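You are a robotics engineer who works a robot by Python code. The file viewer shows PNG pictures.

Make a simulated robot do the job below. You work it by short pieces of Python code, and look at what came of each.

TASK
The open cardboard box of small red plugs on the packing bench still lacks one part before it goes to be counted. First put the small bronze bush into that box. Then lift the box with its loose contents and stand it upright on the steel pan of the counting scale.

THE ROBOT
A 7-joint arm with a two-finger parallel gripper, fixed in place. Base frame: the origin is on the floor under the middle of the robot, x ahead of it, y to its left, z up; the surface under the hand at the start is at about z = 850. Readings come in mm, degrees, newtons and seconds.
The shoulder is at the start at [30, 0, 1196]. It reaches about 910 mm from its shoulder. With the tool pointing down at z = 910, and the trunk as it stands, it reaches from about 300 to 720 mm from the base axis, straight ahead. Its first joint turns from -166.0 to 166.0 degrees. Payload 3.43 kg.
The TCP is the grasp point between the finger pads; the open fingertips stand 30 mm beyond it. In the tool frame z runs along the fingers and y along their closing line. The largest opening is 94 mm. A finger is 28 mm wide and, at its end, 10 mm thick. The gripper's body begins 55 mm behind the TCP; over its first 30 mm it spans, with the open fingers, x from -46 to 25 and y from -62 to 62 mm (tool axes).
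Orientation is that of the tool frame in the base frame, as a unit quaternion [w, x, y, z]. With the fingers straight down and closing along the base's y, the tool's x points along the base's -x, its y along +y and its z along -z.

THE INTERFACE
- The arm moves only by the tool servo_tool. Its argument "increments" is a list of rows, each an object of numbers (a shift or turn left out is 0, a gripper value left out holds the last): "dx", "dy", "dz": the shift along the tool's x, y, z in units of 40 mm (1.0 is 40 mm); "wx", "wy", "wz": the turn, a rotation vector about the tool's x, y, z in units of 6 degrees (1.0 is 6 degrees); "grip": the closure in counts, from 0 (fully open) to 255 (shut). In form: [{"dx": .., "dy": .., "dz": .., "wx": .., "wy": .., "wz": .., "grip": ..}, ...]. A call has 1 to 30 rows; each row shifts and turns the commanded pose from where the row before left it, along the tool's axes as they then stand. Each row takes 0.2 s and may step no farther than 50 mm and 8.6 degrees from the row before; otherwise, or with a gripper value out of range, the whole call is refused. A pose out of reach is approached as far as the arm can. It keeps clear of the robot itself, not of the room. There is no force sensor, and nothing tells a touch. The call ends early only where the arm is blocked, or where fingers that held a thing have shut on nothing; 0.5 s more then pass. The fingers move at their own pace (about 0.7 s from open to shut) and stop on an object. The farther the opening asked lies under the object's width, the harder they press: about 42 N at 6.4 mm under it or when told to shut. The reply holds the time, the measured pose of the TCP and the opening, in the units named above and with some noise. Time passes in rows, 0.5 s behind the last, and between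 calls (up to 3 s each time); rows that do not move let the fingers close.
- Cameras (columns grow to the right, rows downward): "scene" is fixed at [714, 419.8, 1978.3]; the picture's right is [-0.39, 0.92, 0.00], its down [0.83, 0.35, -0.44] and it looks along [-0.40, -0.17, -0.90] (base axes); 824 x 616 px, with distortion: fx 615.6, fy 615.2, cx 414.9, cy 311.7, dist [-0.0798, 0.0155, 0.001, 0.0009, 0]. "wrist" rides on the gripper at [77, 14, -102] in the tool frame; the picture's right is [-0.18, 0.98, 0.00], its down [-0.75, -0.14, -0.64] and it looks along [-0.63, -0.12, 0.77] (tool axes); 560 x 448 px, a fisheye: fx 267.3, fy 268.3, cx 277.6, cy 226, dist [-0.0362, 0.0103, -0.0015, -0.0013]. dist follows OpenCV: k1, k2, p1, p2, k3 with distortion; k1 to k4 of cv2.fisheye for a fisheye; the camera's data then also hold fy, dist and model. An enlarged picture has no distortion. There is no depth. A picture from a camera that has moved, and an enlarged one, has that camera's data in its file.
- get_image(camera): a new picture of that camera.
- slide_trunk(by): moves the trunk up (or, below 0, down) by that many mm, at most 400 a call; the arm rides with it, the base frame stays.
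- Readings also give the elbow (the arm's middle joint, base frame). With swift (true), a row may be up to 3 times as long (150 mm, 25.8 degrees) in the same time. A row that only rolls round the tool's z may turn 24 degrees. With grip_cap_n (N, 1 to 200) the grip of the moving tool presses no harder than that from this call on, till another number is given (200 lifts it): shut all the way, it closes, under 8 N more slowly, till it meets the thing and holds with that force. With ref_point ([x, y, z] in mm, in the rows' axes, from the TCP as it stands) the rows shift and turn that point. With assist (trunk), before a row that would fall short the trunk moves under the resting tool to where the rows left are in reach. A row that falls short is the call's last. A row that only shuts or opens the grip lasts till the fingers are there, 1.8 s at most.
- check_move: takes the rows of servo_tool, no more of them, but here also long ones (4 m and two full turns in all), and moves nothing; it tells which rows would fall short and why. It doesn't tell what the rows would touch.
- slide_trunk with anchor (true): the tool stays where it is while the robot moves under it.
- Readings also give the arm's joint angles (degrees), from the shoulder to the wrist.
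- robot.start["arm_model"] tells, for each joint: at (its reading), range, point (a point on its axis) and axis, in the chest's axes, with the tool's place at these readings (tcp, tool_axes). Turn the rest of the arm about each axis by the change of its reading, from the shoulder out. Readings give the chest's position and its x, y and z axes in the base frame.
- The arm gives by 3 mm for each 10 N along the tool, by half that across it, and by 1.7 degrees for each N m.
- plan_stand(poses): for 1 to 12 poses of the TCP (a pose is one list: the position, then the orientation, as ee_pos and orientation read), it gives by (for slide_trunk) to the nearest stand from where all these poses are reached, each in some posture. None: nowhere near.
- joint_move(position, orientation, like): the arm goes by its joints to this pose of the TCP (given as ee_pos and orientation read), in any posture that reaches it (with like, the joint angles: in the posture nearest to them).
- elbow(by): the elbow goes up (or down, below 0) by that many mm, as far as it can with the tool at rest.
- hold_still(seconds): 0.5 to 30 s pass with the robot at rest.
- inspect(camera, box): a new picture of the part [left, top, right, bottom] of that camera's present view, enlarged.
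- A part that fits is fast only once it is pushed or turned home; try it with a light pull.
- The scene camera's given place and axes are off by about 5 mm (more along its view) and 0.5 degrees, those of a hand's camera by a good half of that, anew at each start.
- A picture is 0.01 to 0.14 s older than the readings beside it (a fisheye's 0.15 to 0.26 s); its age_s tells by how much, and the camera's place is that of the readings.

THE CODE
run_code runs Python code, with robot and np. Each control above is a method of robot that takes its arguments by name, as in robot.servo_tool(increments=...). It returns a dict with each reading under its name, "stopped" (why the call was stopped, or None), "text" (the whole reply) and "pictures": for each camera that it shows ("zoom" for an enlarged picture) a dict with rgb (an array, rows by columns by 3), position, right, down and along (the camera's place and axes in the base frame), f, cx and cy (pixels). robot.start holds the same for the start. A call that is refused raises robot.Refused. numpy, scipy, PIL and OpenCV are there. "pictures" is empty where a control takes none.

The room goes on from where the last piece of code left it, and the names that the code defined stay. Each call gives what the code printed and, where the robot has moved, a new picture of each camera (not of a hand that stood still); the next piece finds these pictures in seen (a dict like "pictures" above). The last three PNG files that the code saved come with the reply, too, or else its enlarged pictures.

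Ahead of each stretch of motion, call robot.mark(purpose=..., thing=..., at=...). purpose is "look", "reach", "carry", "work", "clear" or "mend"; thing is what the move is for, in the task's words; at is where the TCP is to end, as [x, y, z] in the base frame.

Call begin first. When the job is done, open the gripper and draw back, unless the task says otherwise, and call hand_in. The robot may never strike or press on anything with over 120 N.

Request:
begin()

```text
The code runs in /workdir/runs/start0.
clock: 0.0
ee_pos: [214.7, 424.9, 1189.3]
orientation: [0.0, 0.0, 1.0, 0.0]
opening: 94.0
joint angles: [-65.7, 18.9, 1.0, 100.8, -0.4, 60.3, 66.8]
elbow: [93.8, 137.7, 1528.4]
trunk travel left (down, up): [-206.0, 384.0]
chest position: [0.5, 0.4, 1196.2]
chest axes: [[1.0, 0.0002, -0.0001], [-0.0002, 1.0, -0.0002], [0.0001, 0.0002, 1.0]]
at 0 s; pictures: scene, wrist
```

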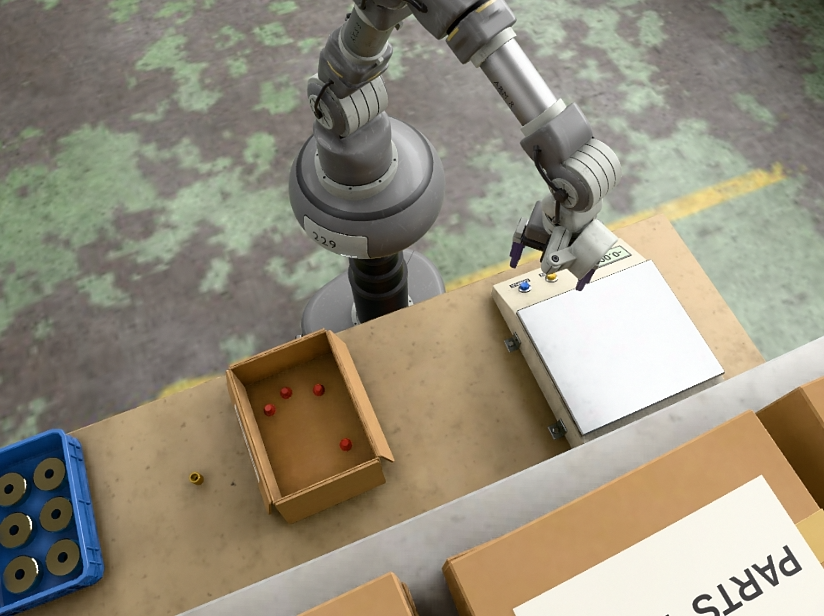

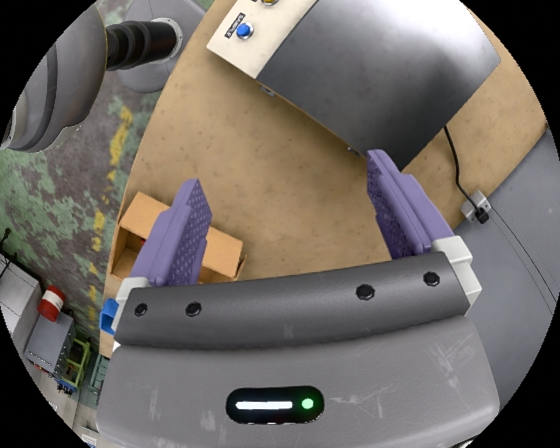

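```python
from PIL import Image
import cv2
print(robot.start.keys())
print(robot.start['text'])
print(robot.start['arm_model'])
for k,v in robot.start['pictures'].items():
    print(k,{a:b for a,b in v.items() if a!='rgb'})
P0=robot.start['pictures']
zb=robot.inspect(camera='scene',box=[200,310,420,540])['pictures']['zoom']
zs=robot.inspect(camera='scene',box=[470,220,750,470])['pictures']['zoom']
zu=robot.inspect(camera='scene',box=[156,448,236,508])['pictures']['zoom']
for z in (zb,zs,zu): print({a:b for a,b in z.items() if a!='rgb'}, z['rgb'].shape)
```

```text
dict_keys(['stopped', 'text', 'clock', 'ee_pos', 'orientation', 'opening', 'joint angles', 'elbow', 'trunk travel left (down, up)', 'chest position', 'chest axes', 'pictures', 'arm_model'])
clock: 0.0
ee_pos: [214.7, 424.9, 1189.3]
orientation: [0.0, 0.0, 1.0, 0.0]
opening: 94.0
joint angles: [-65.7, 18.9, 1.0, 100.8, -0.4, 60.3, 66.8]
elbow: [93.8, 137.7, 1528.4]
trunk travel left (down, up): [-206.0, 384.0]
chest position: [0.5, 0.4, 1196.2]
chest axes: [[1.0, 0.0002, -0.0001], [-0.0002, 1.0, -0.0002], [0.0001, 0.0002, 1.0]]
{'at': [-65.66, 18.88, 1.03, 100.79, -0.39, 60.34, 66.82], 'range': [[-164.0, 164.0], [-84.0, 118.0], [-147.0, 147.0], [2.0, 147.0], [-164.0, 164.0], [-115.0, 115.0], [-172.0, 172.0]], 'point': [[29.9, -0.2, -165.4], [29.9, -0.2, 0.2], [44.4, 32.0, 103.6], [92.4, 139.7, 332.6], [136.7, 242.5, 312.0], [214.8, 425.1, 199.0], [214.8, 425.1, 129.0]], 'axis': [[0.0001, 0.0002, -1.0], [-0.9111, 0.4121, 0.0], [0.1332, 0.2946, 0.9463], [-0.918, 0.3965, 0.0058], [0.342, 0.799, -0.4947], [-0.9194, 0.3934, -0.0001], [0.0002, 0.0002, -1.0]], 'slides': [False, False, False, False, False, False, False], 'tcp': [214.9, 425.1, -6.0], 'tool_axes': [[-1.0, -0.0002, -0.0002], [-0.0002, 1.0, 0.0002], [0.0002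, 0.0002, -1.0]]}
scene {'position': array([ 714. ,  419.8, 1978.3]), 'right': array([-0.3864,  0.9223,  0.    ]), 'down': array([ 0.8295,  0.3475, -0.4373]), 'along': array([-0.4034, -0.169 , -0.8993]), 'f': 615.6, 'cx': 414.9, 'cy': 311.7, 'fy': 615.2, 'dist': array([-0.0798,  0.0155,  0.001 ,  0.0009,  0.    ]), 'model': 'radial', 'age_s': 0.075}
wrist {'position': array([ 137.1,  441.1, 1291.3]), 'right': array([ 1.836e-01,  9.830e-01, -2.000e-04]), 'down': array([ 0.754 , -0.1408,  0.6416]), 'along': array([ 0.6307, -0.118 , -0.767 ]), 'f': 267.3, 'cx': 277.6, 'cy': 226.0, 'fy': 268.3, 'dist': array([-0.0362,  0.0103, -0.0015, -0.0013]), 'model': 'fisheye', 'age_s': 0.215}
{'position': array([ 714. ,  419.8, 1978.3]), 'right': array([-0.3864,  0.9223,  0.    ]), 'down': array([ 0.8295,  0.3475, -0.4373]), 'along': array([-0.4034, -0.169 , -0.8993]), 'f': 1607.4, 'cx': 691.8, 'cy': 4.6, 'age_s': 0.075} (613, 824, 3)
{'position': array([ 714. ,  419.8, 1978.3]), 'right': array([-0.3864,  0.9223,  0.    ]), 'down': array([ 0.8295,  0.3475, -0.4373]), 'along': array([-0.4034, -0.169 , -0.8993]), 'f': 1470.2, 'cx': -64.8, 'cy': 224.9, 'age_s': 0.075} (613, 824, 3)
{'position': array([ 714. ,  419.8, 1978.3]), 'right': array([-0.3864,  0.9223,  0.    ]), 'down': array([ 0.8295,  0.3475, -0.4373]), 'along': array([-0.4034, -0.169 , -0.8993]), 'f': 6004.3, 'cx': 2586.0, 'cy': -1343.9, 'age_s': 0.075} (613, 824, 3)
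at 0 s; pictures: 002_zoom.png, 003_zoom.png, 004_zoom.png
```

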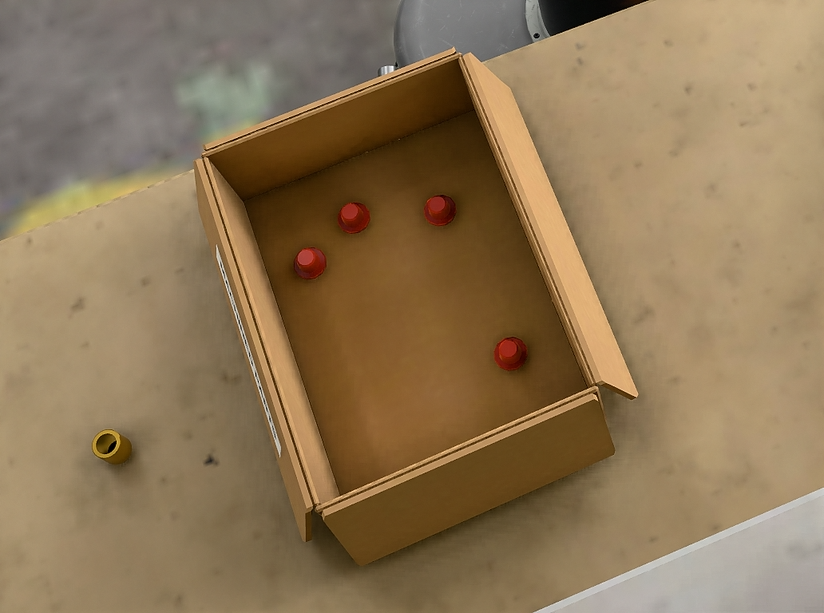

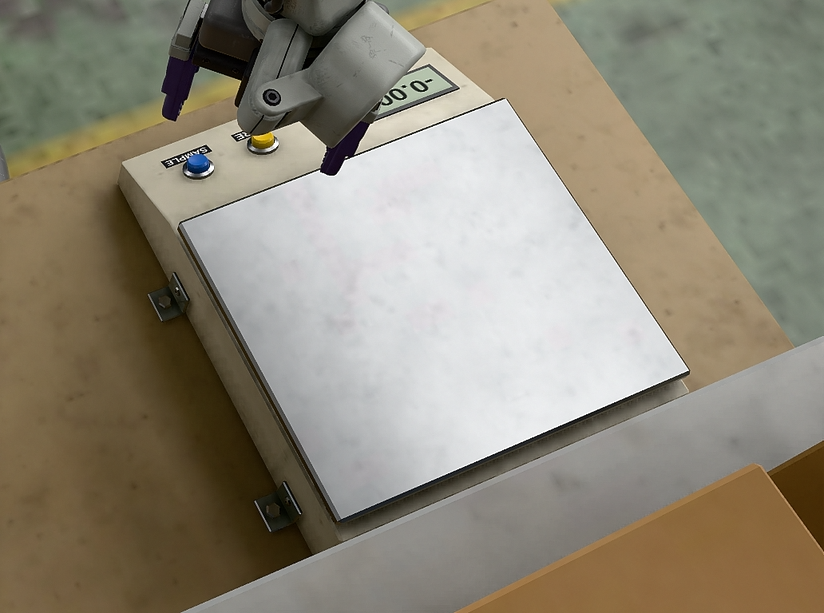

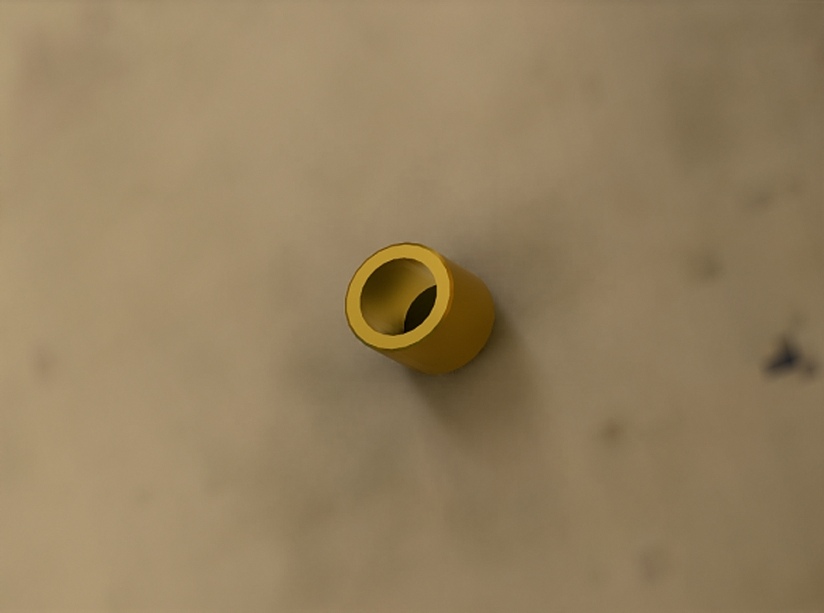

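```python
np.set_printoptions(precision=1,suppress=True)
def ray(p,u,v):
    if 'model' in p:
        K=np.array([[p['f'],0,p['cx']],[0,p['fy'],p['cy']],[0,0,1.]])
        pt=np.array([[[u,v]]],float)
        if p['model']=='fisheye': x,y=cv2.fisheye.undistortPoints(pt,K,np.array(p['dist']))[0,0]
        else: x,y=cv2.undistortPoints(pt,K,np.array(p['dist']))[0,0]
    else: x,y=(u-p['cx'])/p['f'],(v-p['cy'])/p['f']
    d=x*np.array(p['right'])+y*np.array(p['down'])+np.array(p['along'])
    return np.array(p['position'],float),d/np.linalg.norm(d)
def onz(p,u,v,z):
    o,d=ray(p,u,v); return o+d*(z-o[2])/d[2]
def proj(p,X):
    X=np.array(X,float)-p['position']
    c=np.array([X@p['right'],X@p['down'],X@p['along']])
    if 'model' in p:
        K=np.array([[p['f'],0,p['cx']],[0,p['fy'],p['cy']],[0,0,1.]])
        if p['model']=='fisheye': return cv2.fisheye.projectPoints(c.reshape(1,1,3),np.zeros(3),np.zeros(3),K,np.array(p['dist']))[0][0,0]
        return cv2.projectPoints(c.reshape(1,3),np.zeros(3),np.zeros(3),K,np.array(p['dist']))[0][0,0]
    return np.array([p['cx']+p['f']*c[0]/c[2],p['cy']+p['f']*c[1]/c[2]])
def tri(*obs):
    A=np.zeros((3,3));b=np.zeros(3);R=[]
    for p,u,v in obs:
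        o,d=ray(p,u,v);M=np.eye(3)-np.outer(d,d);A+=M;b+=M@o;R.append((o,M))
    X=np.linalg.solve(A,b)
    return X,[round(float(np.linalg.norm(M@(X-o))),1) for o,M in R]
print('bush bottom',onz(zu,442,321,850))
for h in (865,870,875,880): print(onz(zu,398,296,h), np.linalg.norm(onz(zu,346,300,h)-onz(zu,450,292,h)))
print('floor',onz(zb,244,201,853),onz(zb,475,109,853))
for h in (940,950,960,970,980): print([onz(zb,*q,h) for q in [(207,156),(459,55),(594,386),(318,508)]])
w1=robot.inspect(camera='wrist',box=[190,0,390,160])['pictures']['zoom']
w2=robot.inspect(camera='wrist',box=[340,0,560,230])['pictures']['zoom']
w3=robot.inspect(camera='wrist',box=[90,170,260,310])['pictures']['zoom']
```

```text
bush bottom [674.8 -24.6 850. ]
[674.6 -28.5 865. ] 18.755008813519915
[674.8 -26.4 870. ] 18.67077721011779
[675.  -24.4 875. ] 18.58654560671567
[675.1 -22.4 880. ] 18.502314003313497
floor [484.4 -33.1 853. ] [353.2  91.3 853. ]
[array([483.6, -37.7, 940. ]), array([348.5,  88.1, 940. ]), array([524.5, 272.1, 940. ]), array([660.1, 144.6, 940. ])]
[array([485.8, -33.3, 950. ]), array([352. ,  91.3, 950. ]), array([526.3, 273.5, 950. ]), array([660.6, 147.3, 950. ])]
[array([488. , -28.9, 960. ]), array([355.5,  94.5, 960. ]), array([528.2, 275. , 960. ]), array([661.2, 149.9, 960. ])]
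[array([490.2, -24.5, 970. ]), array([359. ,  97.7, 970. ]), array([530. , 276.4, 970. ]), array([661.7, 152.6, 970. ])]
[array([492.4, -20.1, 980. ]), array([362.5, 100.9, 980. ]), array([531.8, 277.8, 980. ]), array([662.2, 155.2, 980. ])]
at 0 s; pictures: 005_zoom.png, 006_zoom.png, 007_zoom.png
```

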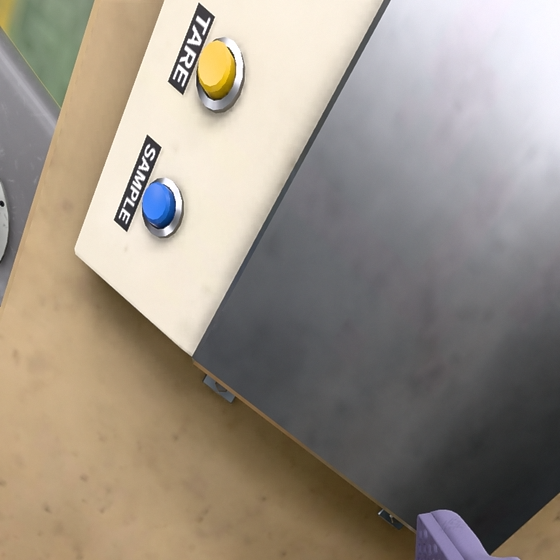

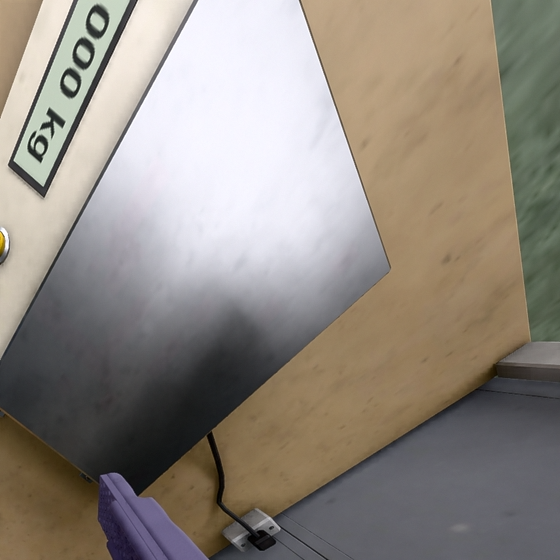

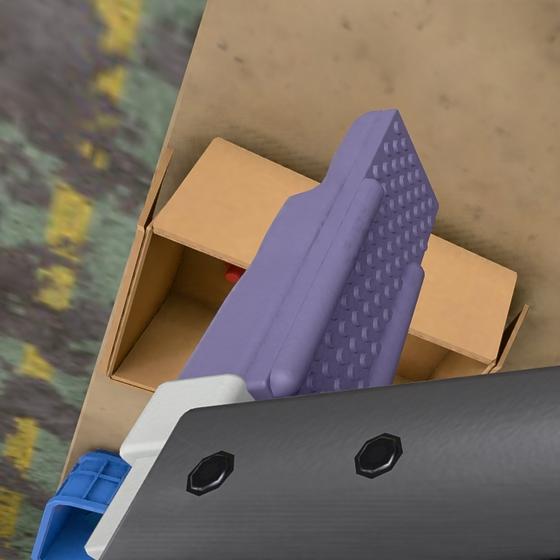

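```python
print('pan FL',tri((zs,181,224),(w1,203,362)))
print('pan BR',tri((zs,689,371),(w2,390,268)))
print('blue',tri((zs,198,160),(w1,156,203)))
print('body corner',tri((zs,122,163),(w1,76,252)))
print('box corner',tri((zb,459,55),(w3,149,231)))
print('box corner',tri((zb,207,156),(w3,110,375)))
print('box corner',tri((zb,594,386),(w3,492,365)))
print('flap',tri((zb,509,87),(w3,218,138)))
print('flap',tri((zb,637,394),(w3,517,273)))
print('flap far',tri((zb,614,452),(w3,528,306)))
for h in (940,950,960): print([onz(zs,*q,h) for q in [(181,224),(506,98),(689,371),(339,519)]])
a=robot.inspect(camera='scene',box=[340,420,420,500])['pictures']['zoom']
b=robot.inspect(camera='scene',box=[295,315,375,385])['pictures']['zoom']
c=robot.inspect(camera='scene',box=[240,465,320,535])['pictures']['zoom']
```

```text
pan FL (array([182.2, 406.9, 956.7]), [4.2, 4.2])
pan BR (array([152. , 785.8, 954. ]), [2.1, 2.1])
blue (array([109.9, 398.9, 933.1]), [2.3, 2.3])
body corner (array([119.1, 341. , 901.1]), [2.7, 2.7])
box corner (array([355.7,  95.1, 957.1]), [1.7, 1.7])
box corner (array([487.6, -30.1, 955.1]), [1.1, 1.1])
box corner (array([528.4, 276.6, 958.1]), [2.0, 2.0])
flap (array([337.2, 116.3, 878.1]), [2.4, 2.4])
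flap (array([507.4, 294.5, 878.4]), [1.9, 1.9])
flap far (array([548.5, 294.6, 878.4]), [0.7, 0.7])
[array([172.9, 402.5, 940. ]), array([-39.2, 611.5, 940. ]), array([142.3, 792.5, 940. ]), array([352.5, 581.7, 940. ])]
[array([178.1, 402.6, 950. ]), array([-32. , 609.7, 950. ]), array([147.8, 788.9, 950. ]), array([355.9, 580.1, 950. ])]
[array([183.3, 402.8, 960. ]), array([-24.7, 607.8, 960. ]), array([153.3, 785.3, 960. ]), array([359.4, 578.5, 960. ])]
at 0 s; pictures: 008_zoom.png, 009_zoom.png, 010_zoom.png
```

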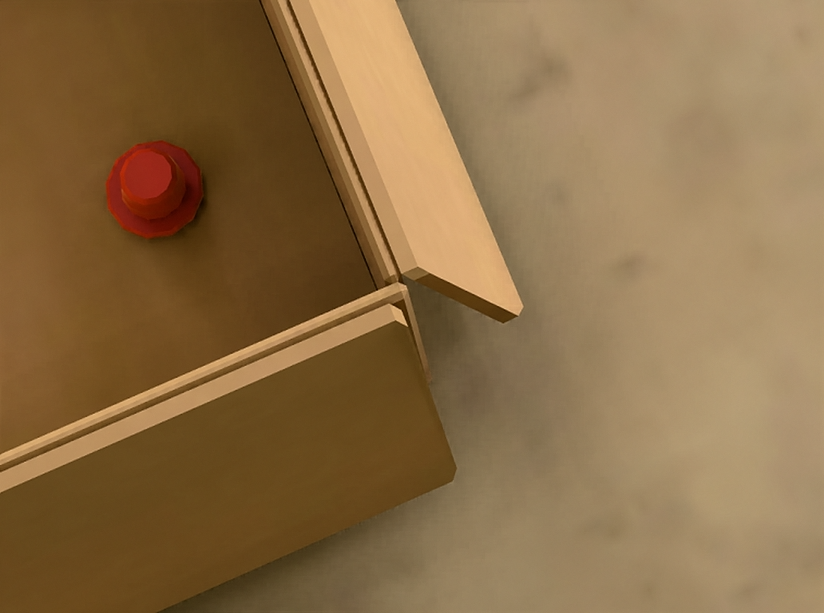

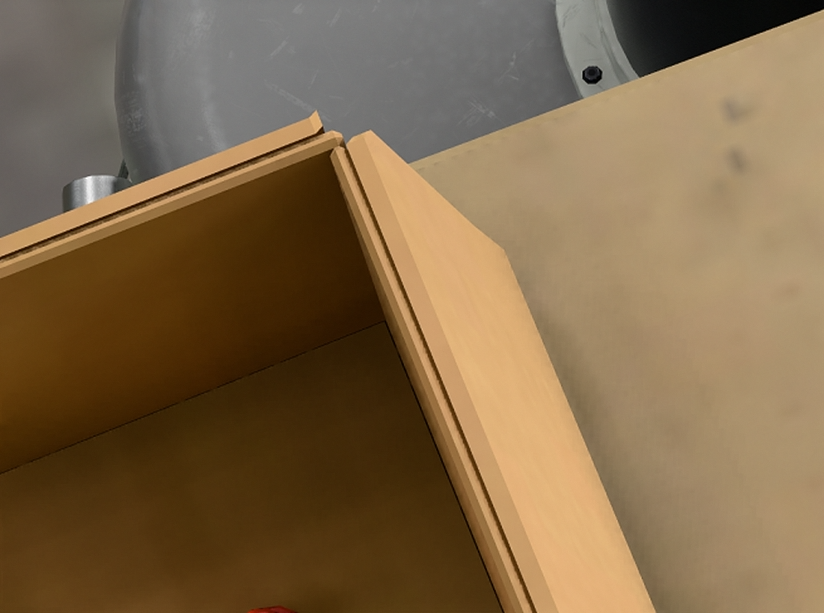

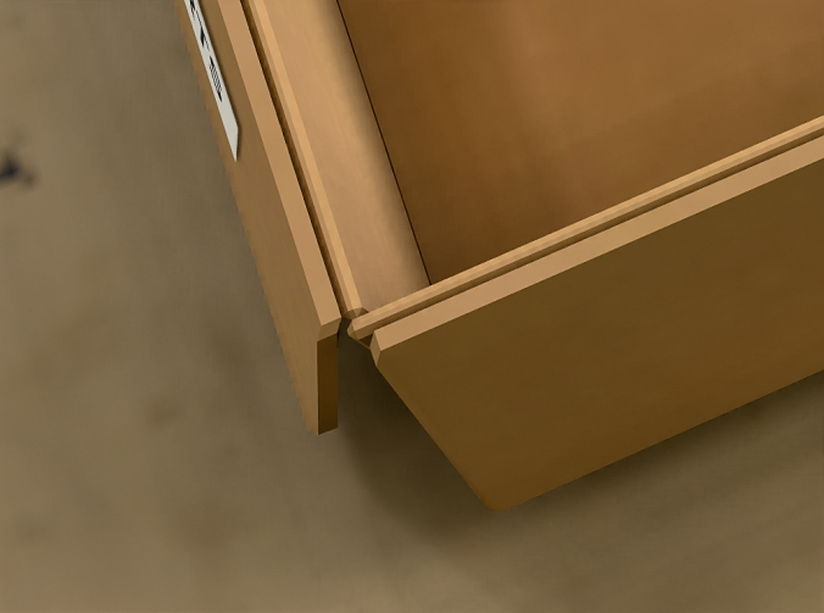

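```python
from scipy.spatial.transform import Rotation as Rot
from scipy.special import comb
U=np.array([1,1,0])/2**.5; V=np.array([-1,1,0])/2**.5
uv=lambda X: np.array([X@U,X@V,X[2]])
for h in (850,1150,1300,1450): print('shelf',uv(onz(zs,190,610,h)),uv(onz(zs,822,338,h)),uv(onz(zb,540,610,h)))
print('wall',uv(onz(w2,497,378,850)),uv(onz(w2,290,505,850)))
print('plugs',[onz(zb,*q,856) for q in [(310,264),(354,218),(440,211),(511,354)]])
print('crate',uv(onz(P0['scene'],80,440,920)),uv(onz(P0['scene'],100,575,920)))
def Ryaw(y): return Rot.from_euler('z',y,degrees=True)*Rot.from_quat([0,1,0,0])
def quatR(q): return Rot.from_quat([q[1],q[2],q[3],q[0]])
cmd={'p':np.array(robot.start['ee_pos'],float),'R':Ryaw(0)}
def mkrows(poses):
    p,R=cmd['p'].copy(),cmd['R'];rows=[]
    for P,Rn,g in poses:
        d=R.inv().apply(np.array(P,float)-p)/40; w=np.degrees((R.inv()*Rn).as_rotvec())/6
        assert np.linalg.norm(d)*40<49.9 and np.linalg.norm(w)*6<8.5,(d*40,w*6)
        r=dict(zip(['dx','dy','dz','wx','wy','wz'],[round(float(x),5) for x in (*d,*w)]))
        if g is not None: r['grip']=int(round(g))
        rows.append(r);p,R=np.array(P,float),Rn
    return rows,p,R
def go(poses,**k):
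    rows,p,R=mkrows(poses)
    r=robot.servo_tool(increments=rows,**k)
    print(r['text'])
    if r['stopped']: cmd['p']=np.array(r['ee_pos'],float);cmd['R']=quatR(r['orientation'])
    else: cmd['p'],cmd['R']=p,R
    print('cmd',cmd['p'],'rot err',np.degrees((quatR(r['orientation'])*cmd['R'].inv()).as_rotvec()))
    return r
def ease(n,a=0.3):
    t=(np.arange(n*20)+.5)/(n*20); v=np.sin(np.clip(np.minimum(t,1-t)/a,0,1)*np.pi/2)
    s=np.cumsum(v)/v.sum(); return s[19::20]
def bez(ctrl,s):
    ctrl=np.array(ctrl,float);m=len(ctrl)-1;t=np.linspace(0,1,1000)
    C=sum(comb(m,i)*((1-t)**(m-i)*t**i)[:,None]*ctrl[i] for i in range(m+1))
    L=np.r_[0,np.cumsum(np.linalg.norm(np.diff(C,axis=0),axis=1))]
    return np.stack([np.interp(np.array(s)*L[-1],L,C[:,k]) for k in range(3)],1)
gc=lambda mm:255*(1-mm/94)
s=ease(22)
pts=bez([cmd['p'],[480,230,1170],[675,-24.5,1150],[675,-24.5,965]],s)
path1=[(p,Ryaw(46.5*min(1,x/0.9)),gc(94-44*min(1,x/0.8))) for p,x in zip(pts,s)]
print(pts)
rows,_,_=mkrows(path1)
print(robot.check_move(increments=rows+[{'dz':1},{'dz':1.05}])['text'])
g=robot.inspect(camera='scene',box=[480,130,660,310])['pictures']['zoom']
```

```text
shelf [667.   55.6 850. ] [666.1 635.8 850. ] [ 667.  -261.1  850. ]
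shelf [ 702.8  -14.5 1150. ] [ 702.1  411.4 1150. ] [ 702.8 -247.  1150. ]
shelf [ 720.7  -49.6 1300. ] [ 720.2  299.2 1300. ] [ 720.7 -239.9 1300. ]
shelf [ 738.6  -84.6 1450. ] [ 738.2  187.1 1450. ] [ 738.6 -232.9 1450. ]
wall [1009.6  572.4  850. ] [1000.5  318.8  850. ]
plugs [array([508.3,  35.6, 856. ]), array([465.4,  48.5, 856. ]), array([436.4, 104. , 856. ]), array([511.3, 197.2, 856. ])]
crate [ 334.1 -661.1  920. ] [ 572.1 -668.9  920. ]
[[ 218.8  421.9 1189. ]
 [ 230.7  413.  1188.1]
 [ 249.7  398.5 1186.7]
 [ 274.5  379.1 1184.8]
 [ 303.5  355.5 1182.3]
 [ 335.   329.  1179.4]
 [ 367.   301.  1176. ]
 [ 398.6  272.4 1172.1]
 [ 429.6  243.3 1167.5]
 [ 460.1  213.8 1162.1]
 [ 490.   183.9 1155.6]
 [ 519.3  153.7 1147.7]
 [ 547.8  123.4 1138. ]
 [ 575.5   93.1 1125.8]
 [ 602.    63.3 1110.4]
 [ 626.6   34.7 1090.5]
 [ 647.6    9.6 1065.5]
 [ 662.6   -8.8 1036.7]
 [ 670.9  -19.3 1008.2]
 [ 674.2  -23.5  984.9]
 [ 675.   -24.4  970.1]
 [ 675.   -24.5  965. ]]
every row is in reach
at 0 s; pictures: scene, wrist, 012_zoom.png
```

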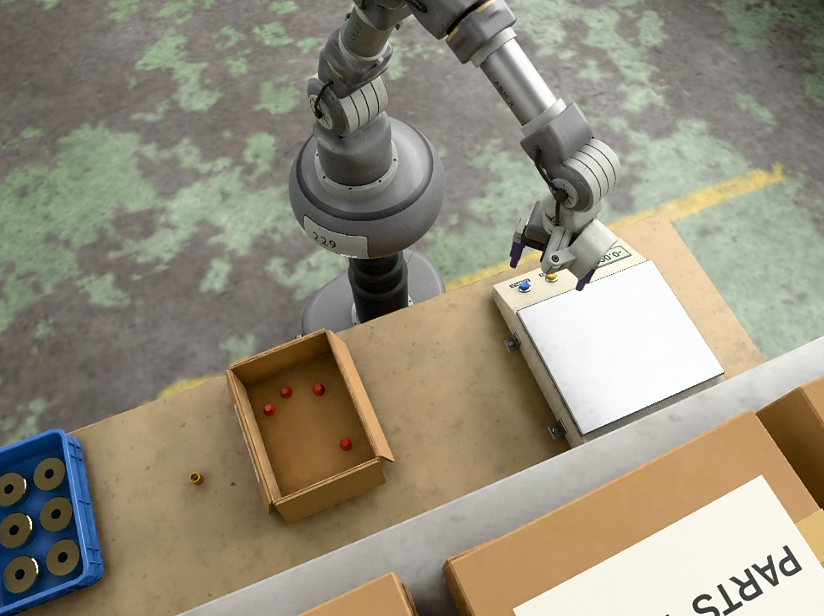

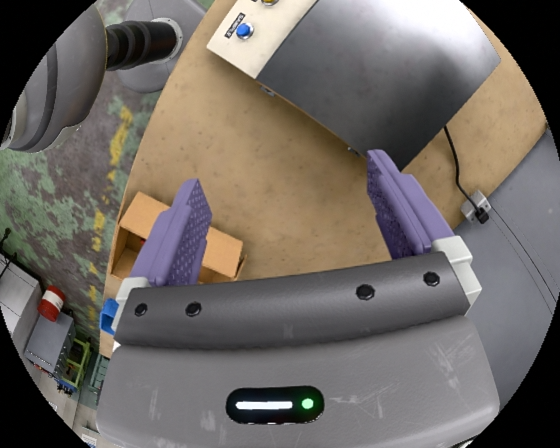

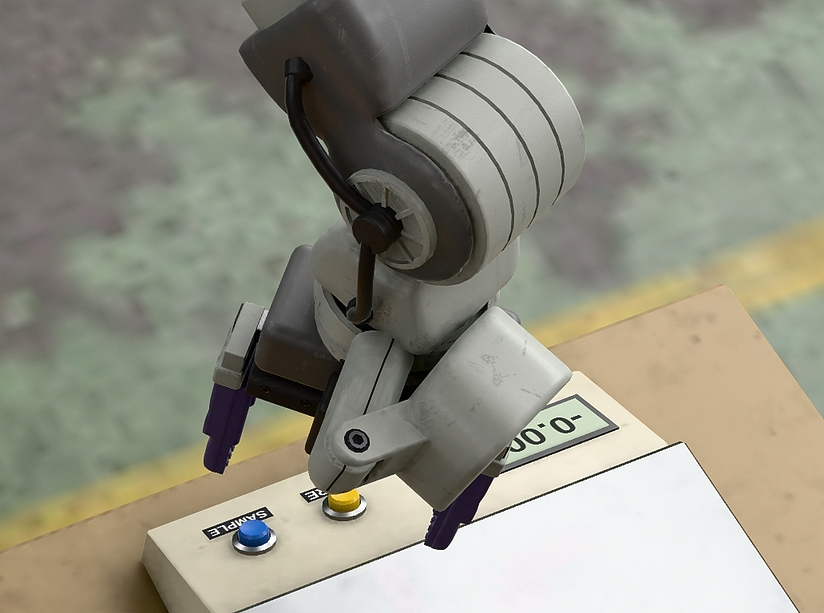

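```python
robot.mark(purpose='reach',thing='small bronze bush',at=[675,-24.5,886])
r=go(path1)
wz=robot.inspect(camera='wrist',box=[210,80,370,240])['pictures']['zoom']
sz=robot.inspect(camera='scene',box=[60,380,280,560])['pictures']['zoom']
```

```text
clock: 5.0
ee_pos: [675.2, -23.9, 964.8]
orientation: [-0.001, -0.393, 0.919, 0.002]
opening: 49.9
joint angles: [2.1, 64.1, -0.2, 58.8, 0.2, 57.3, -48.7]
elbow: [374.5, -12.5, 1323.8]
joints allow a turn about the tool's z of: [250.0, -140.0]
trunk travel left (down, up): [-206.0, 384.0]
chest position: [0.8, 0.2, 1196.2]
chest axes: [[1.0, 0.0, -0.0003], [0.0, 1.0, 0.0], [0.0003, 0.0, 1.0]]
cmd [675.  -24.5 965. ] rot err [ 0.2  0.2 -0.2]
at 5 s; pictures: scene, wrist, 015_zoom.png, 016_zoom.png
```

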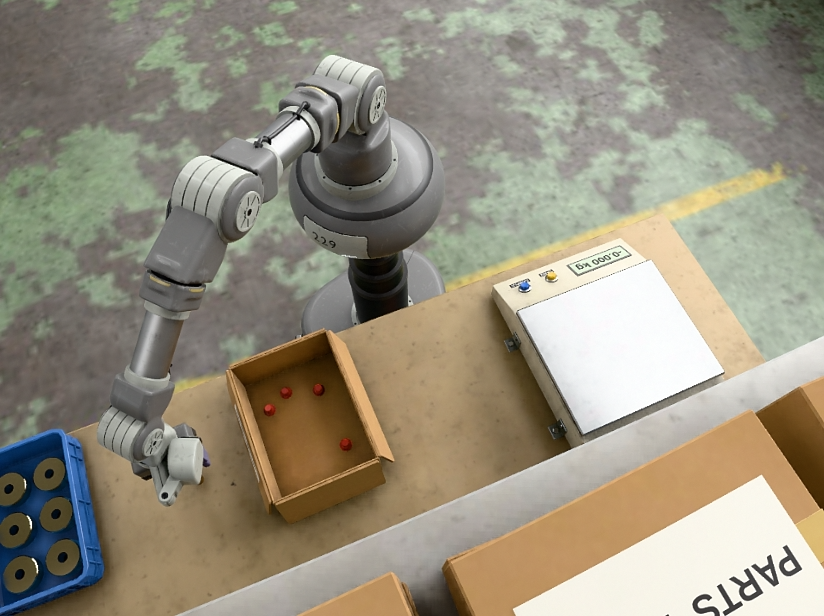

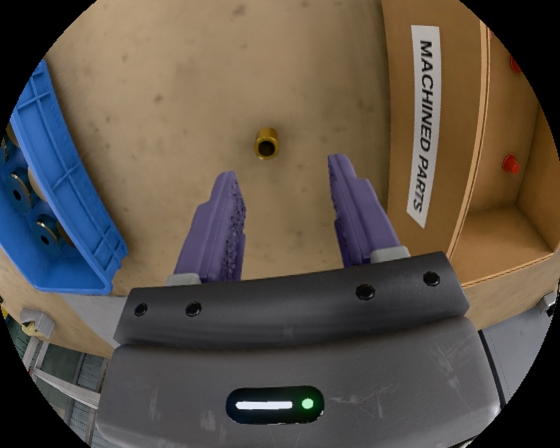

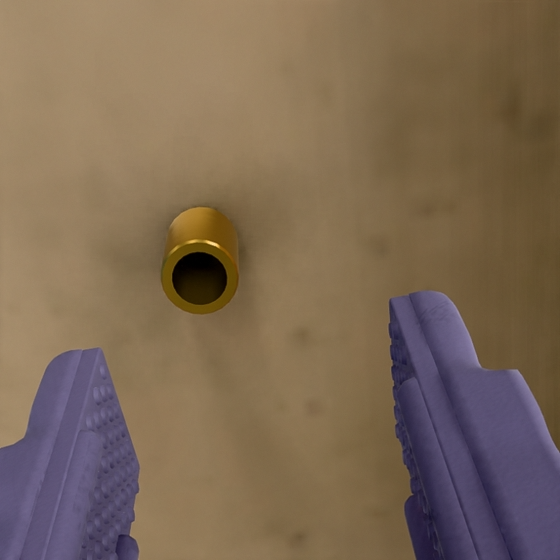

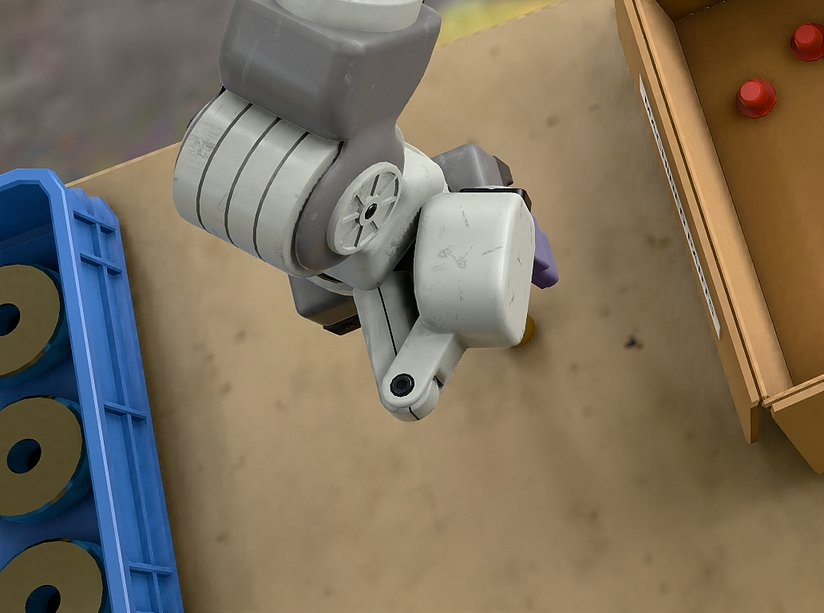

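```python
W1=seen['wrist']
print('top',tri((zu,398,296),(wz,200,277)))
print('bottom',tri((zu,442,321),(wz,202,241)))
for h in (870,875,880): print(onz(wz,200,277,h), np.linalg.norm(onz(wz,161,279,h)-onz(wz,239,275,h)))
print(onz(wz,202,241,850))
def intool(p,pos,R):
    q=dict(p);q['position']=R.inv().apply(p['position']-np.array(pos))
    for k in('right','down','along'): q[k]=R.inv().apply(p[k])
    return q
g0=intool(g,robot.start['ee_pos'],Ryaw(0)); g1=intool(sz,r['ee_pos'],quatR(r['orientation']))
print('bracket pivot',tri((g0,355,440),(g1,402,384)))
wt=intool(wz,r['ee_pos'],quatR(r['orientation']))
print('tips',onz(wt,100,349,30),onz(wt,390,298,30),onz(wt,139,465,30))
print('plug',tri((zb,511,352),(W1,511,163)))
```

```text
top (array([678. , -26.5, 875.5]), [3.8, 3.8])
bottom (array([678.1, -26.5, 851. ]), [3.9, 3.9])
[683.4 -27.2 870. ] 20.06548971865061
[681.6 -28.3 875. ] 19.553876008333123
[679.7 -29.4 880. ] 19.042262298015718
[682.  -28.2 850. ]
bracket pivot (array([ -74.5,    6.6, -133.4]), [4.9, 4.9])
tips [ 13.2 -21.6  30. ] [13.5 31.1 30. ] [-13.5 -21.3  30. ]
plug (array([513. , 197.6, 857.9]), [2.7, 2.7])
at 5 s; pictures: none, as the robot has not moved
```

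```python
def tipc(op,sg,t=10): return [np.array([x,sg*(op/2+y),30.]) for x,y in [(14,0),(-14,0),(-14,t),(14,t)]]
def overlay(p,op,name,crop=None,k=1):
    im=p['rgb'].copy(); x0,y0=(crop[:2] if crop else (0,0))
    if crop: im=im[crop[1]:crop[3],crop[0]:crop[2]]
    im=cv2.resize(im,None,fx=k,fy=k,interpolation=cv2.INTER_CUBIC)
    for sg in(1,-1):
        q=np.array([(proj(p,X)-[x0,y0]+.5)*k-.5 for X in tipc(op,sg)]).round().astype(np.int32)
        cv2.polylines(im,[q],True,(0,255,0),1)
    Image.fromarray(im).save(name)
overlay(g0,94,'a.png',(170,380,520,590),3)
overlay(g1,50,'b.png',(460,200,620,340),5)
overlay(wt,50,'c.png',None,2)
w0=intool(P0['wrist'],robot.start['ee_pos'],Ryaw(0));w30=intool(w3,robot.start['ee_pos'],Ryaw(0));w10=intool(w1,robot.start['ee_pos'],Ryaw(0))
print(onz(w30,398,109,30),onz(w30,438,205,30),onz(w10,417,515,30))
print(wt['position'],w30['position'])
```

```text
[ 13.  -42.8  30. ] [-14.5 -43.3  30. ] [12.9 54.4 30. ]
[  77.2   15.4 -101.2] [  77.6   16.2 -102. ]
at 5 s; pictures: a.png, b.png, c.png
```

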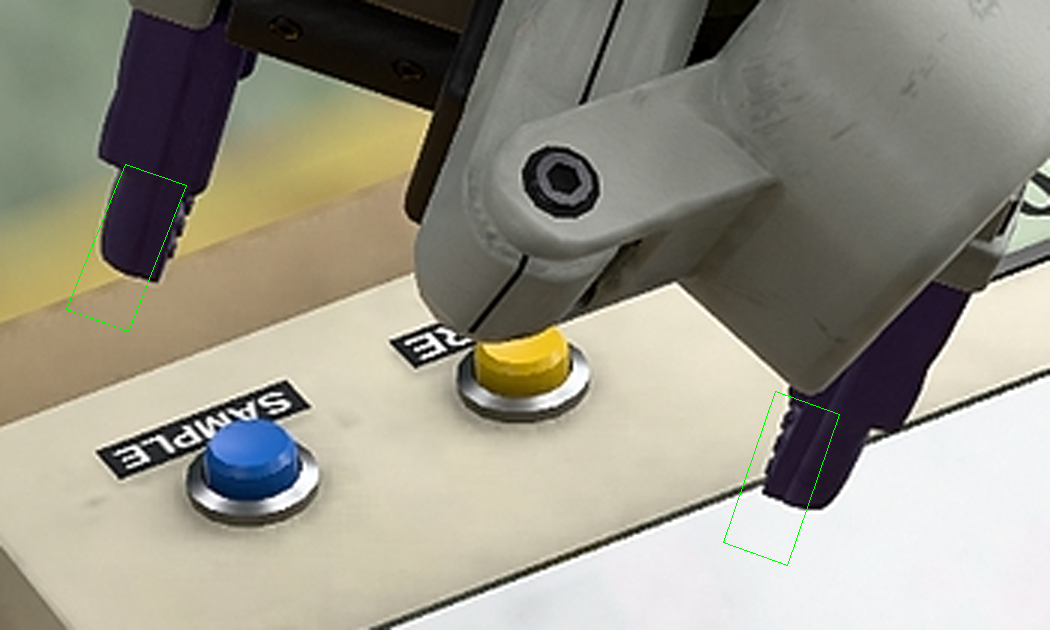

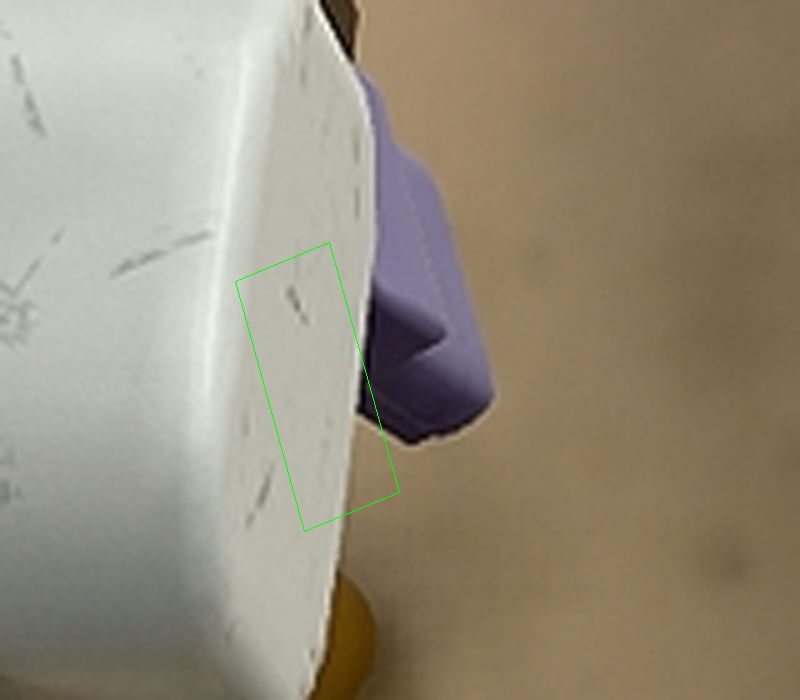

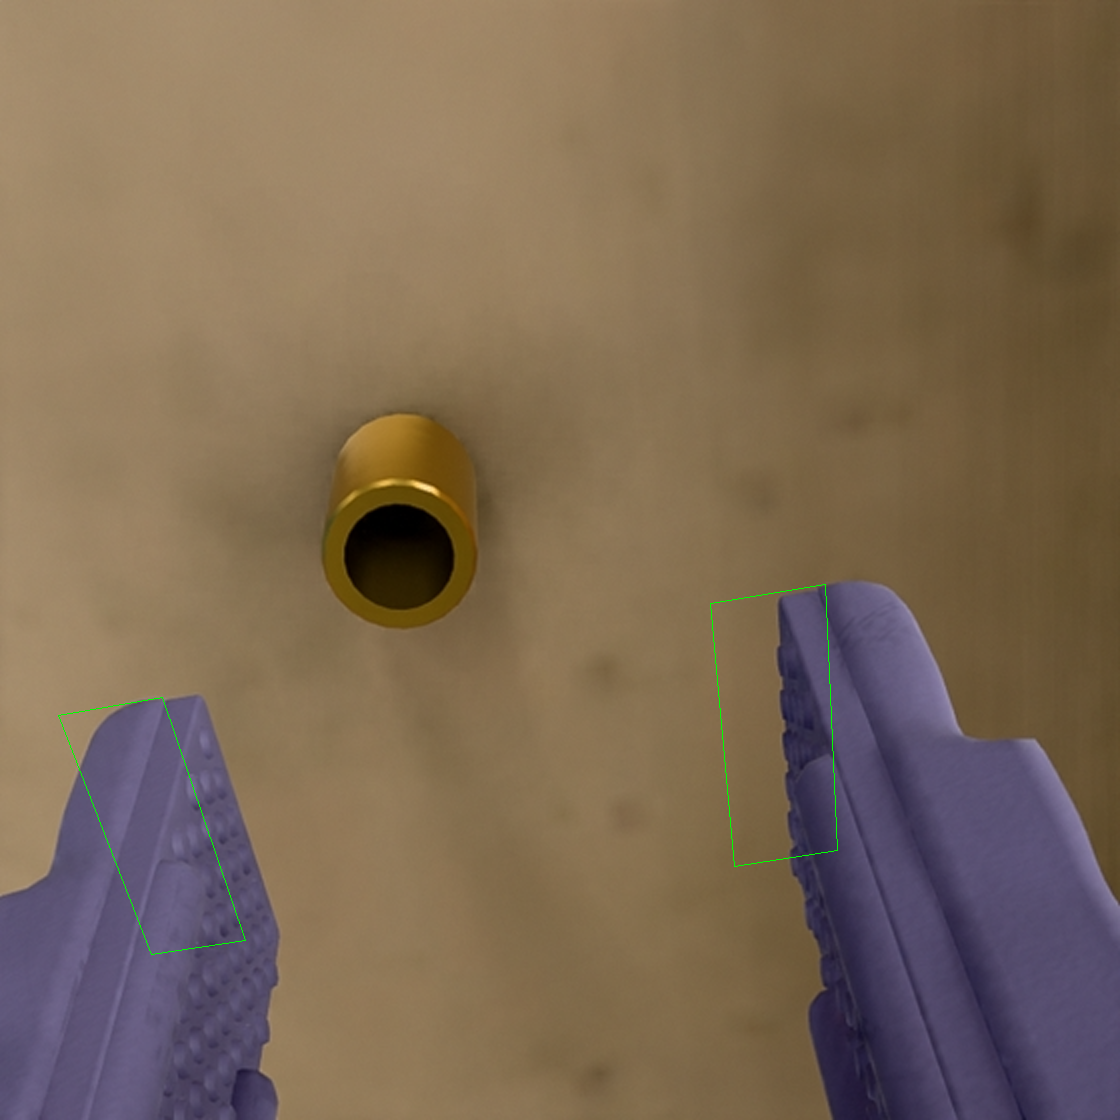

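```python
from scipy.optimize import least_squares
def isscene(p): return abs(p['position'][2]-1978.3)<1
def corr(p,c):
    A=np.stack([p['right'],p['down'],p['along']],1); q=dict(p)
    c=c[:6] if isscene(p) else c[6:12]
    q['position']=p['position']+A@c[:3]; B=A@Rot.from_rotvec(np.radians(c[3:6])).as_matrix()
    q['right'],q['down'],q['along']=B.T; return q
T0=lambda X:np.array(robot.start['ee_pos'])+Ryaw(0).apply(X)
r1=r
T1=lambda X:np.array(r1['ee_pos'])+quatR(r1['orientation']).apply(X)
known=[(T0([-13.5,-48.3,30]),g,170+158/3,380+282/3),(T0([-13.5,48.3,30]),g,170+763/3,380+492/3),
 (T1([-13.5,26.3,30]),sz,460+410/5,200+444/5),
 (T1([13.5,-26.3,30]),wz,100,349),(T1([13.5,26.3,30]),wz,390,298),(T1([-13.5,-26.3,30]),wz,139,465),
 (T0([13.5,-48.3,30]),w3,398,109),(T0([-13.5,-48.3,30]),w3,438,205),(T0([13.5,48.3,30]),w1,417,515)]
common={'bushtop':[(zu,398,296),(wz,200,277)],'bushbot':[(zu,442,321),(wz,202,241)],
'panFL':[(zs,181,224),(w1,203,362)],'panBR':[(zs,689,371),(w2,390,268)],'blue':[(zs,198,160),(w1,156,203)],
'boxA':[(zb,459,55),(w3,149,231)],'boxB':[(zb,207,156),(w3,110,375)],'boxC':[(zb,594,386),(w3,492,365)],
'f1':[(zb,509,87),(w3,218,138)],'f2':[(zb,637,394),(w3,517,273)],'plug':[(zb,511,352),(W1,511,163)]}
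def fit():
    names=list(common);x0=np.r_[np.zeros(12),np.concatenate([tri(*common[n])[0] for n in names])]
    def dist(p,c,u,v,X):
        o,d=ray(corr(p,c),u,v);return (X-o)-d*((X-o)@d)
    def res(x):
        c=x[:12];e=[c/np.array([4,4,8,.4,.4,.4,2.5,2.5,4,.25,.25,.25])]
        for X,p,u,v in known:e.append(dist(p,c,u,v,X)/0.8)
        for i,n in enumerate(names):
            X=x[12+3*i:15+3*i]
            for p,u,v in common[n]:e.append(dist(p,c,u,v,X)/1.0)
            if n=='bushbot':e.append([(X[2]-850)/3])
        return np.concatenate(e)
    o=least_squares(res,x0);print('cost',o.cost,np.round(o.x[:12],2).tolist())
    for i,n in enumerate(names):print(n,o.x[12+3*i:15+3*i])
    return o.x[:12]
cc=fit()
```

```text
cost 12.568838901746311 [-3.36, 1.93, -6.2, -0.27, -0.17, 0.25, -5.23, -0.02, 2.59, -0.03, 0.02, -0.17]
bushtop [686.  -31.5 873. ]
bushbot [686.1 -31.4 849. ]
panFL [185.1 402.  941.7]
panBR [153.8 791.  938. ]
blue [110.  393.6 914.9]
boxA [361.4  86.9 950.4]
boxB [494.7 -39.5 949.3]
boxC [537.1 270.1 950.1]
f1 [343.  107.8 869.4]
f2 [516.3 287.9 868.2]
plug [520.7 192.3 856.4]
at 5 s; pictures: none, as the robot has not moved
```

```python
robot.mark(purpose='reach',thing='small bronze bush',at=[686,-31.7,885])
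pts=bez([cmd['p'],[686,-31.7,940],[686,-31.7,925],[686,-31.7,885]],ease(7,.4))
r=go([(p,Ryaw(46.5),None) for p in pts]+[(pts[-1],Ryaw(46.5),255)],grip_cap_n=20)
wz2=robot.inspect(camera='wrist',box=[210,110,370,270])['pictures']['zoom']
```

```text
clock: 9.3
ee_pos: [686.2, -30.1, 885.1]
orientation: [-0.001, -0.393, 0.919, 0.002]
opening: 17.7
joint angles: [2.8, 75.0, 0.1, 50.2, 0.0, 55.0, -49.2]
elbow: [389.4, -16.1, 1253.5]
joints allow a turn about the tool's z of: [240.0, -140.0]
trunk travel left (down, up): [-206.0, 384.0]
chest position: [0.6, 0.2, 1196.2]
chest axes: [[1.0, 0.0, -0.0002], [0.0, 1.0, 0.0], [0.0002, 0.0, 1.0]]
cmd [686.  -31.7 885. ] rot err [ 0.2  0.2 -0.2]
at 9 s; pictures: scene, wrist, 019_zoom.png
```

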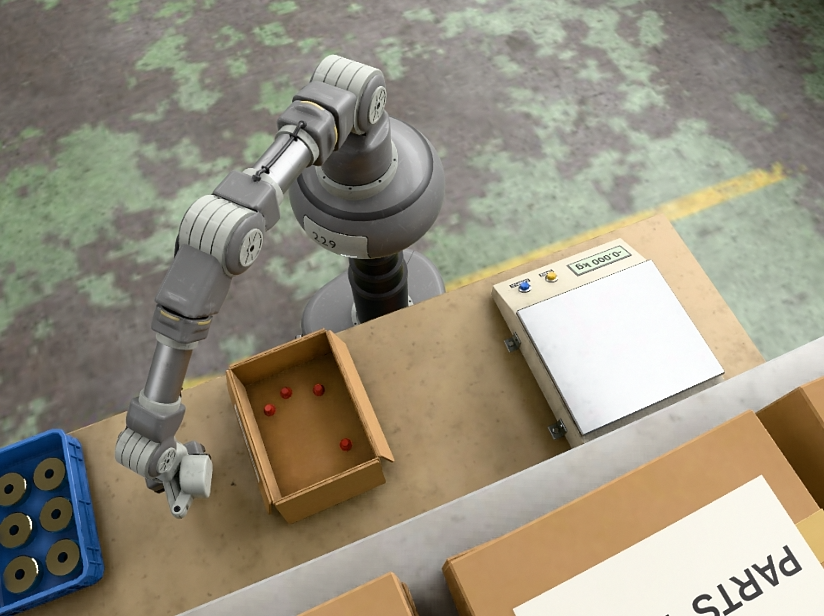

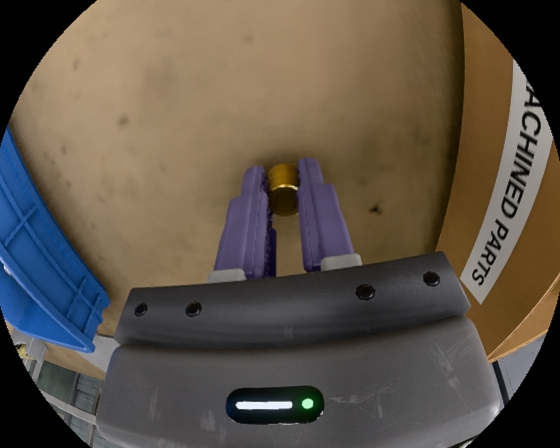

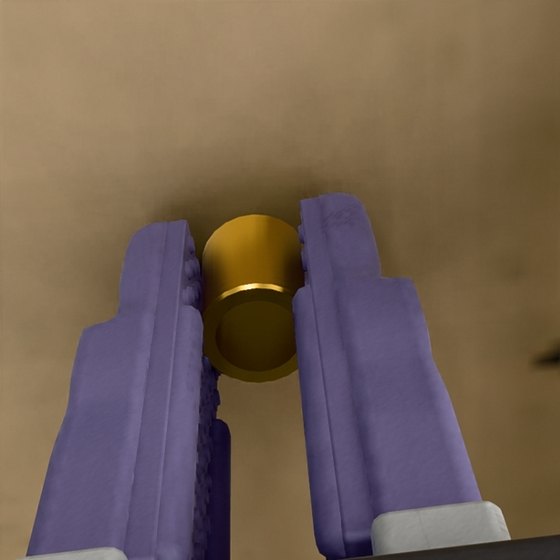

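```python
robot.mark(purpose='carry',thing='small bronze bush',at=[514,116,889.5])
pts=bez([cmd['p'],[686,-31.7,1085],[514,116,1085],[514,116,889.5]],ease(19,.35))
r=go([(p,Ryaw(46.5),None) for p in pts])
wz3=robot.inspect(camera='wrist',box=[210,110,370,270])['pictures']['zoom']
```

```text
clock: 12.4
ee_pos: [537.6, 97.2, 992.9]
orientation: [-0.002, -0.394, 0.919, 0.0]
opening: 0.0
joint angles: [-11.9, 43.2, -1.5, 97.8, 1.5, 39.1, -36.8]
elbow: [303.3, 56.8, 1438.4]
joints allow a turn about the tool's z of: [250.0, -180.0]
trunk travel left (down, up): [-206.0, 384.0]
chest position: [0.7, -0.0, 1196.4]
chest axes: [[1.0, -0.0001, -0.0002], [0.0001, 1.0, 0.0001], [0.0002, -0.0001, 1.0]]
stopped in row 13: the held thing left the tool; the commanded pose is now the measured one
cmd [537.6  97.2 992.9] rot err [0. 0. 0.]
at 12 s; pictures: scene, wrist, 022_zoom.png
```

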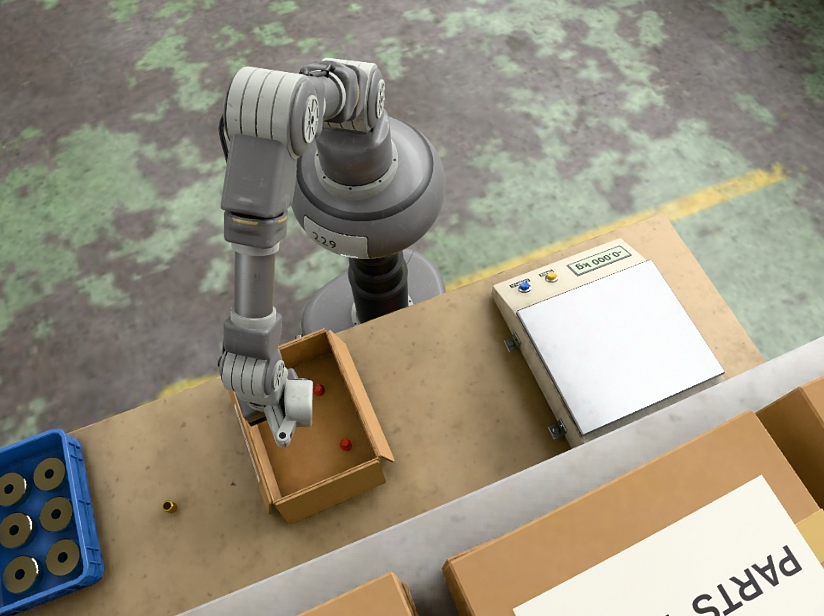

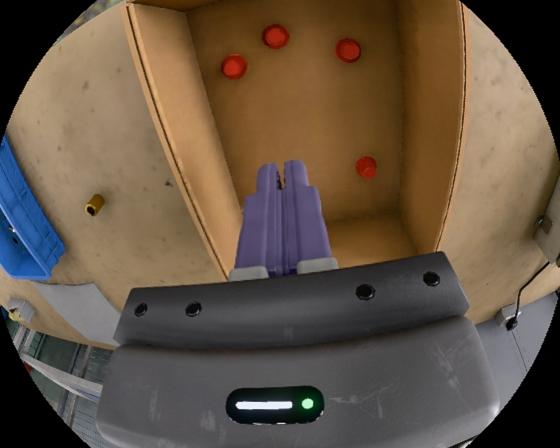

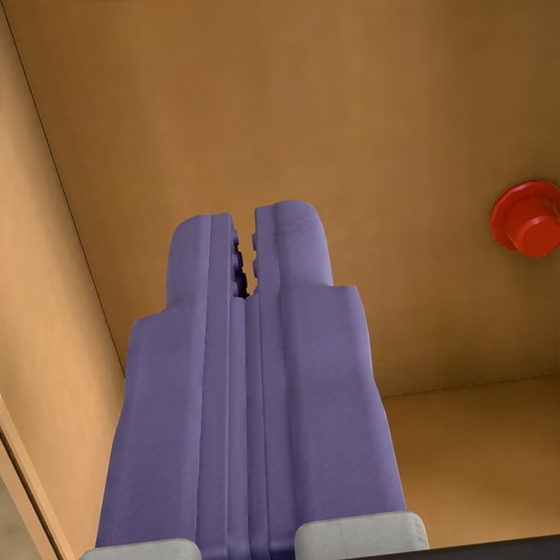

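```python
r2=r;W2=seen['wrist']
zu2=robot.inspect(camera='scene',box=[129,476,209,536])['pictures']['zoom']
wu2=robot.inspect(camera='wrist',box=[60,170,130,240])['pictures']['zoom']
wf=robot.inspect(camera='wrist',box=[245,150,325,230])['pictures']['zoom']
```

```text
at 12 s; pictures: 024_zoom.png, 025_zoom.png, 026_zoom.png
```

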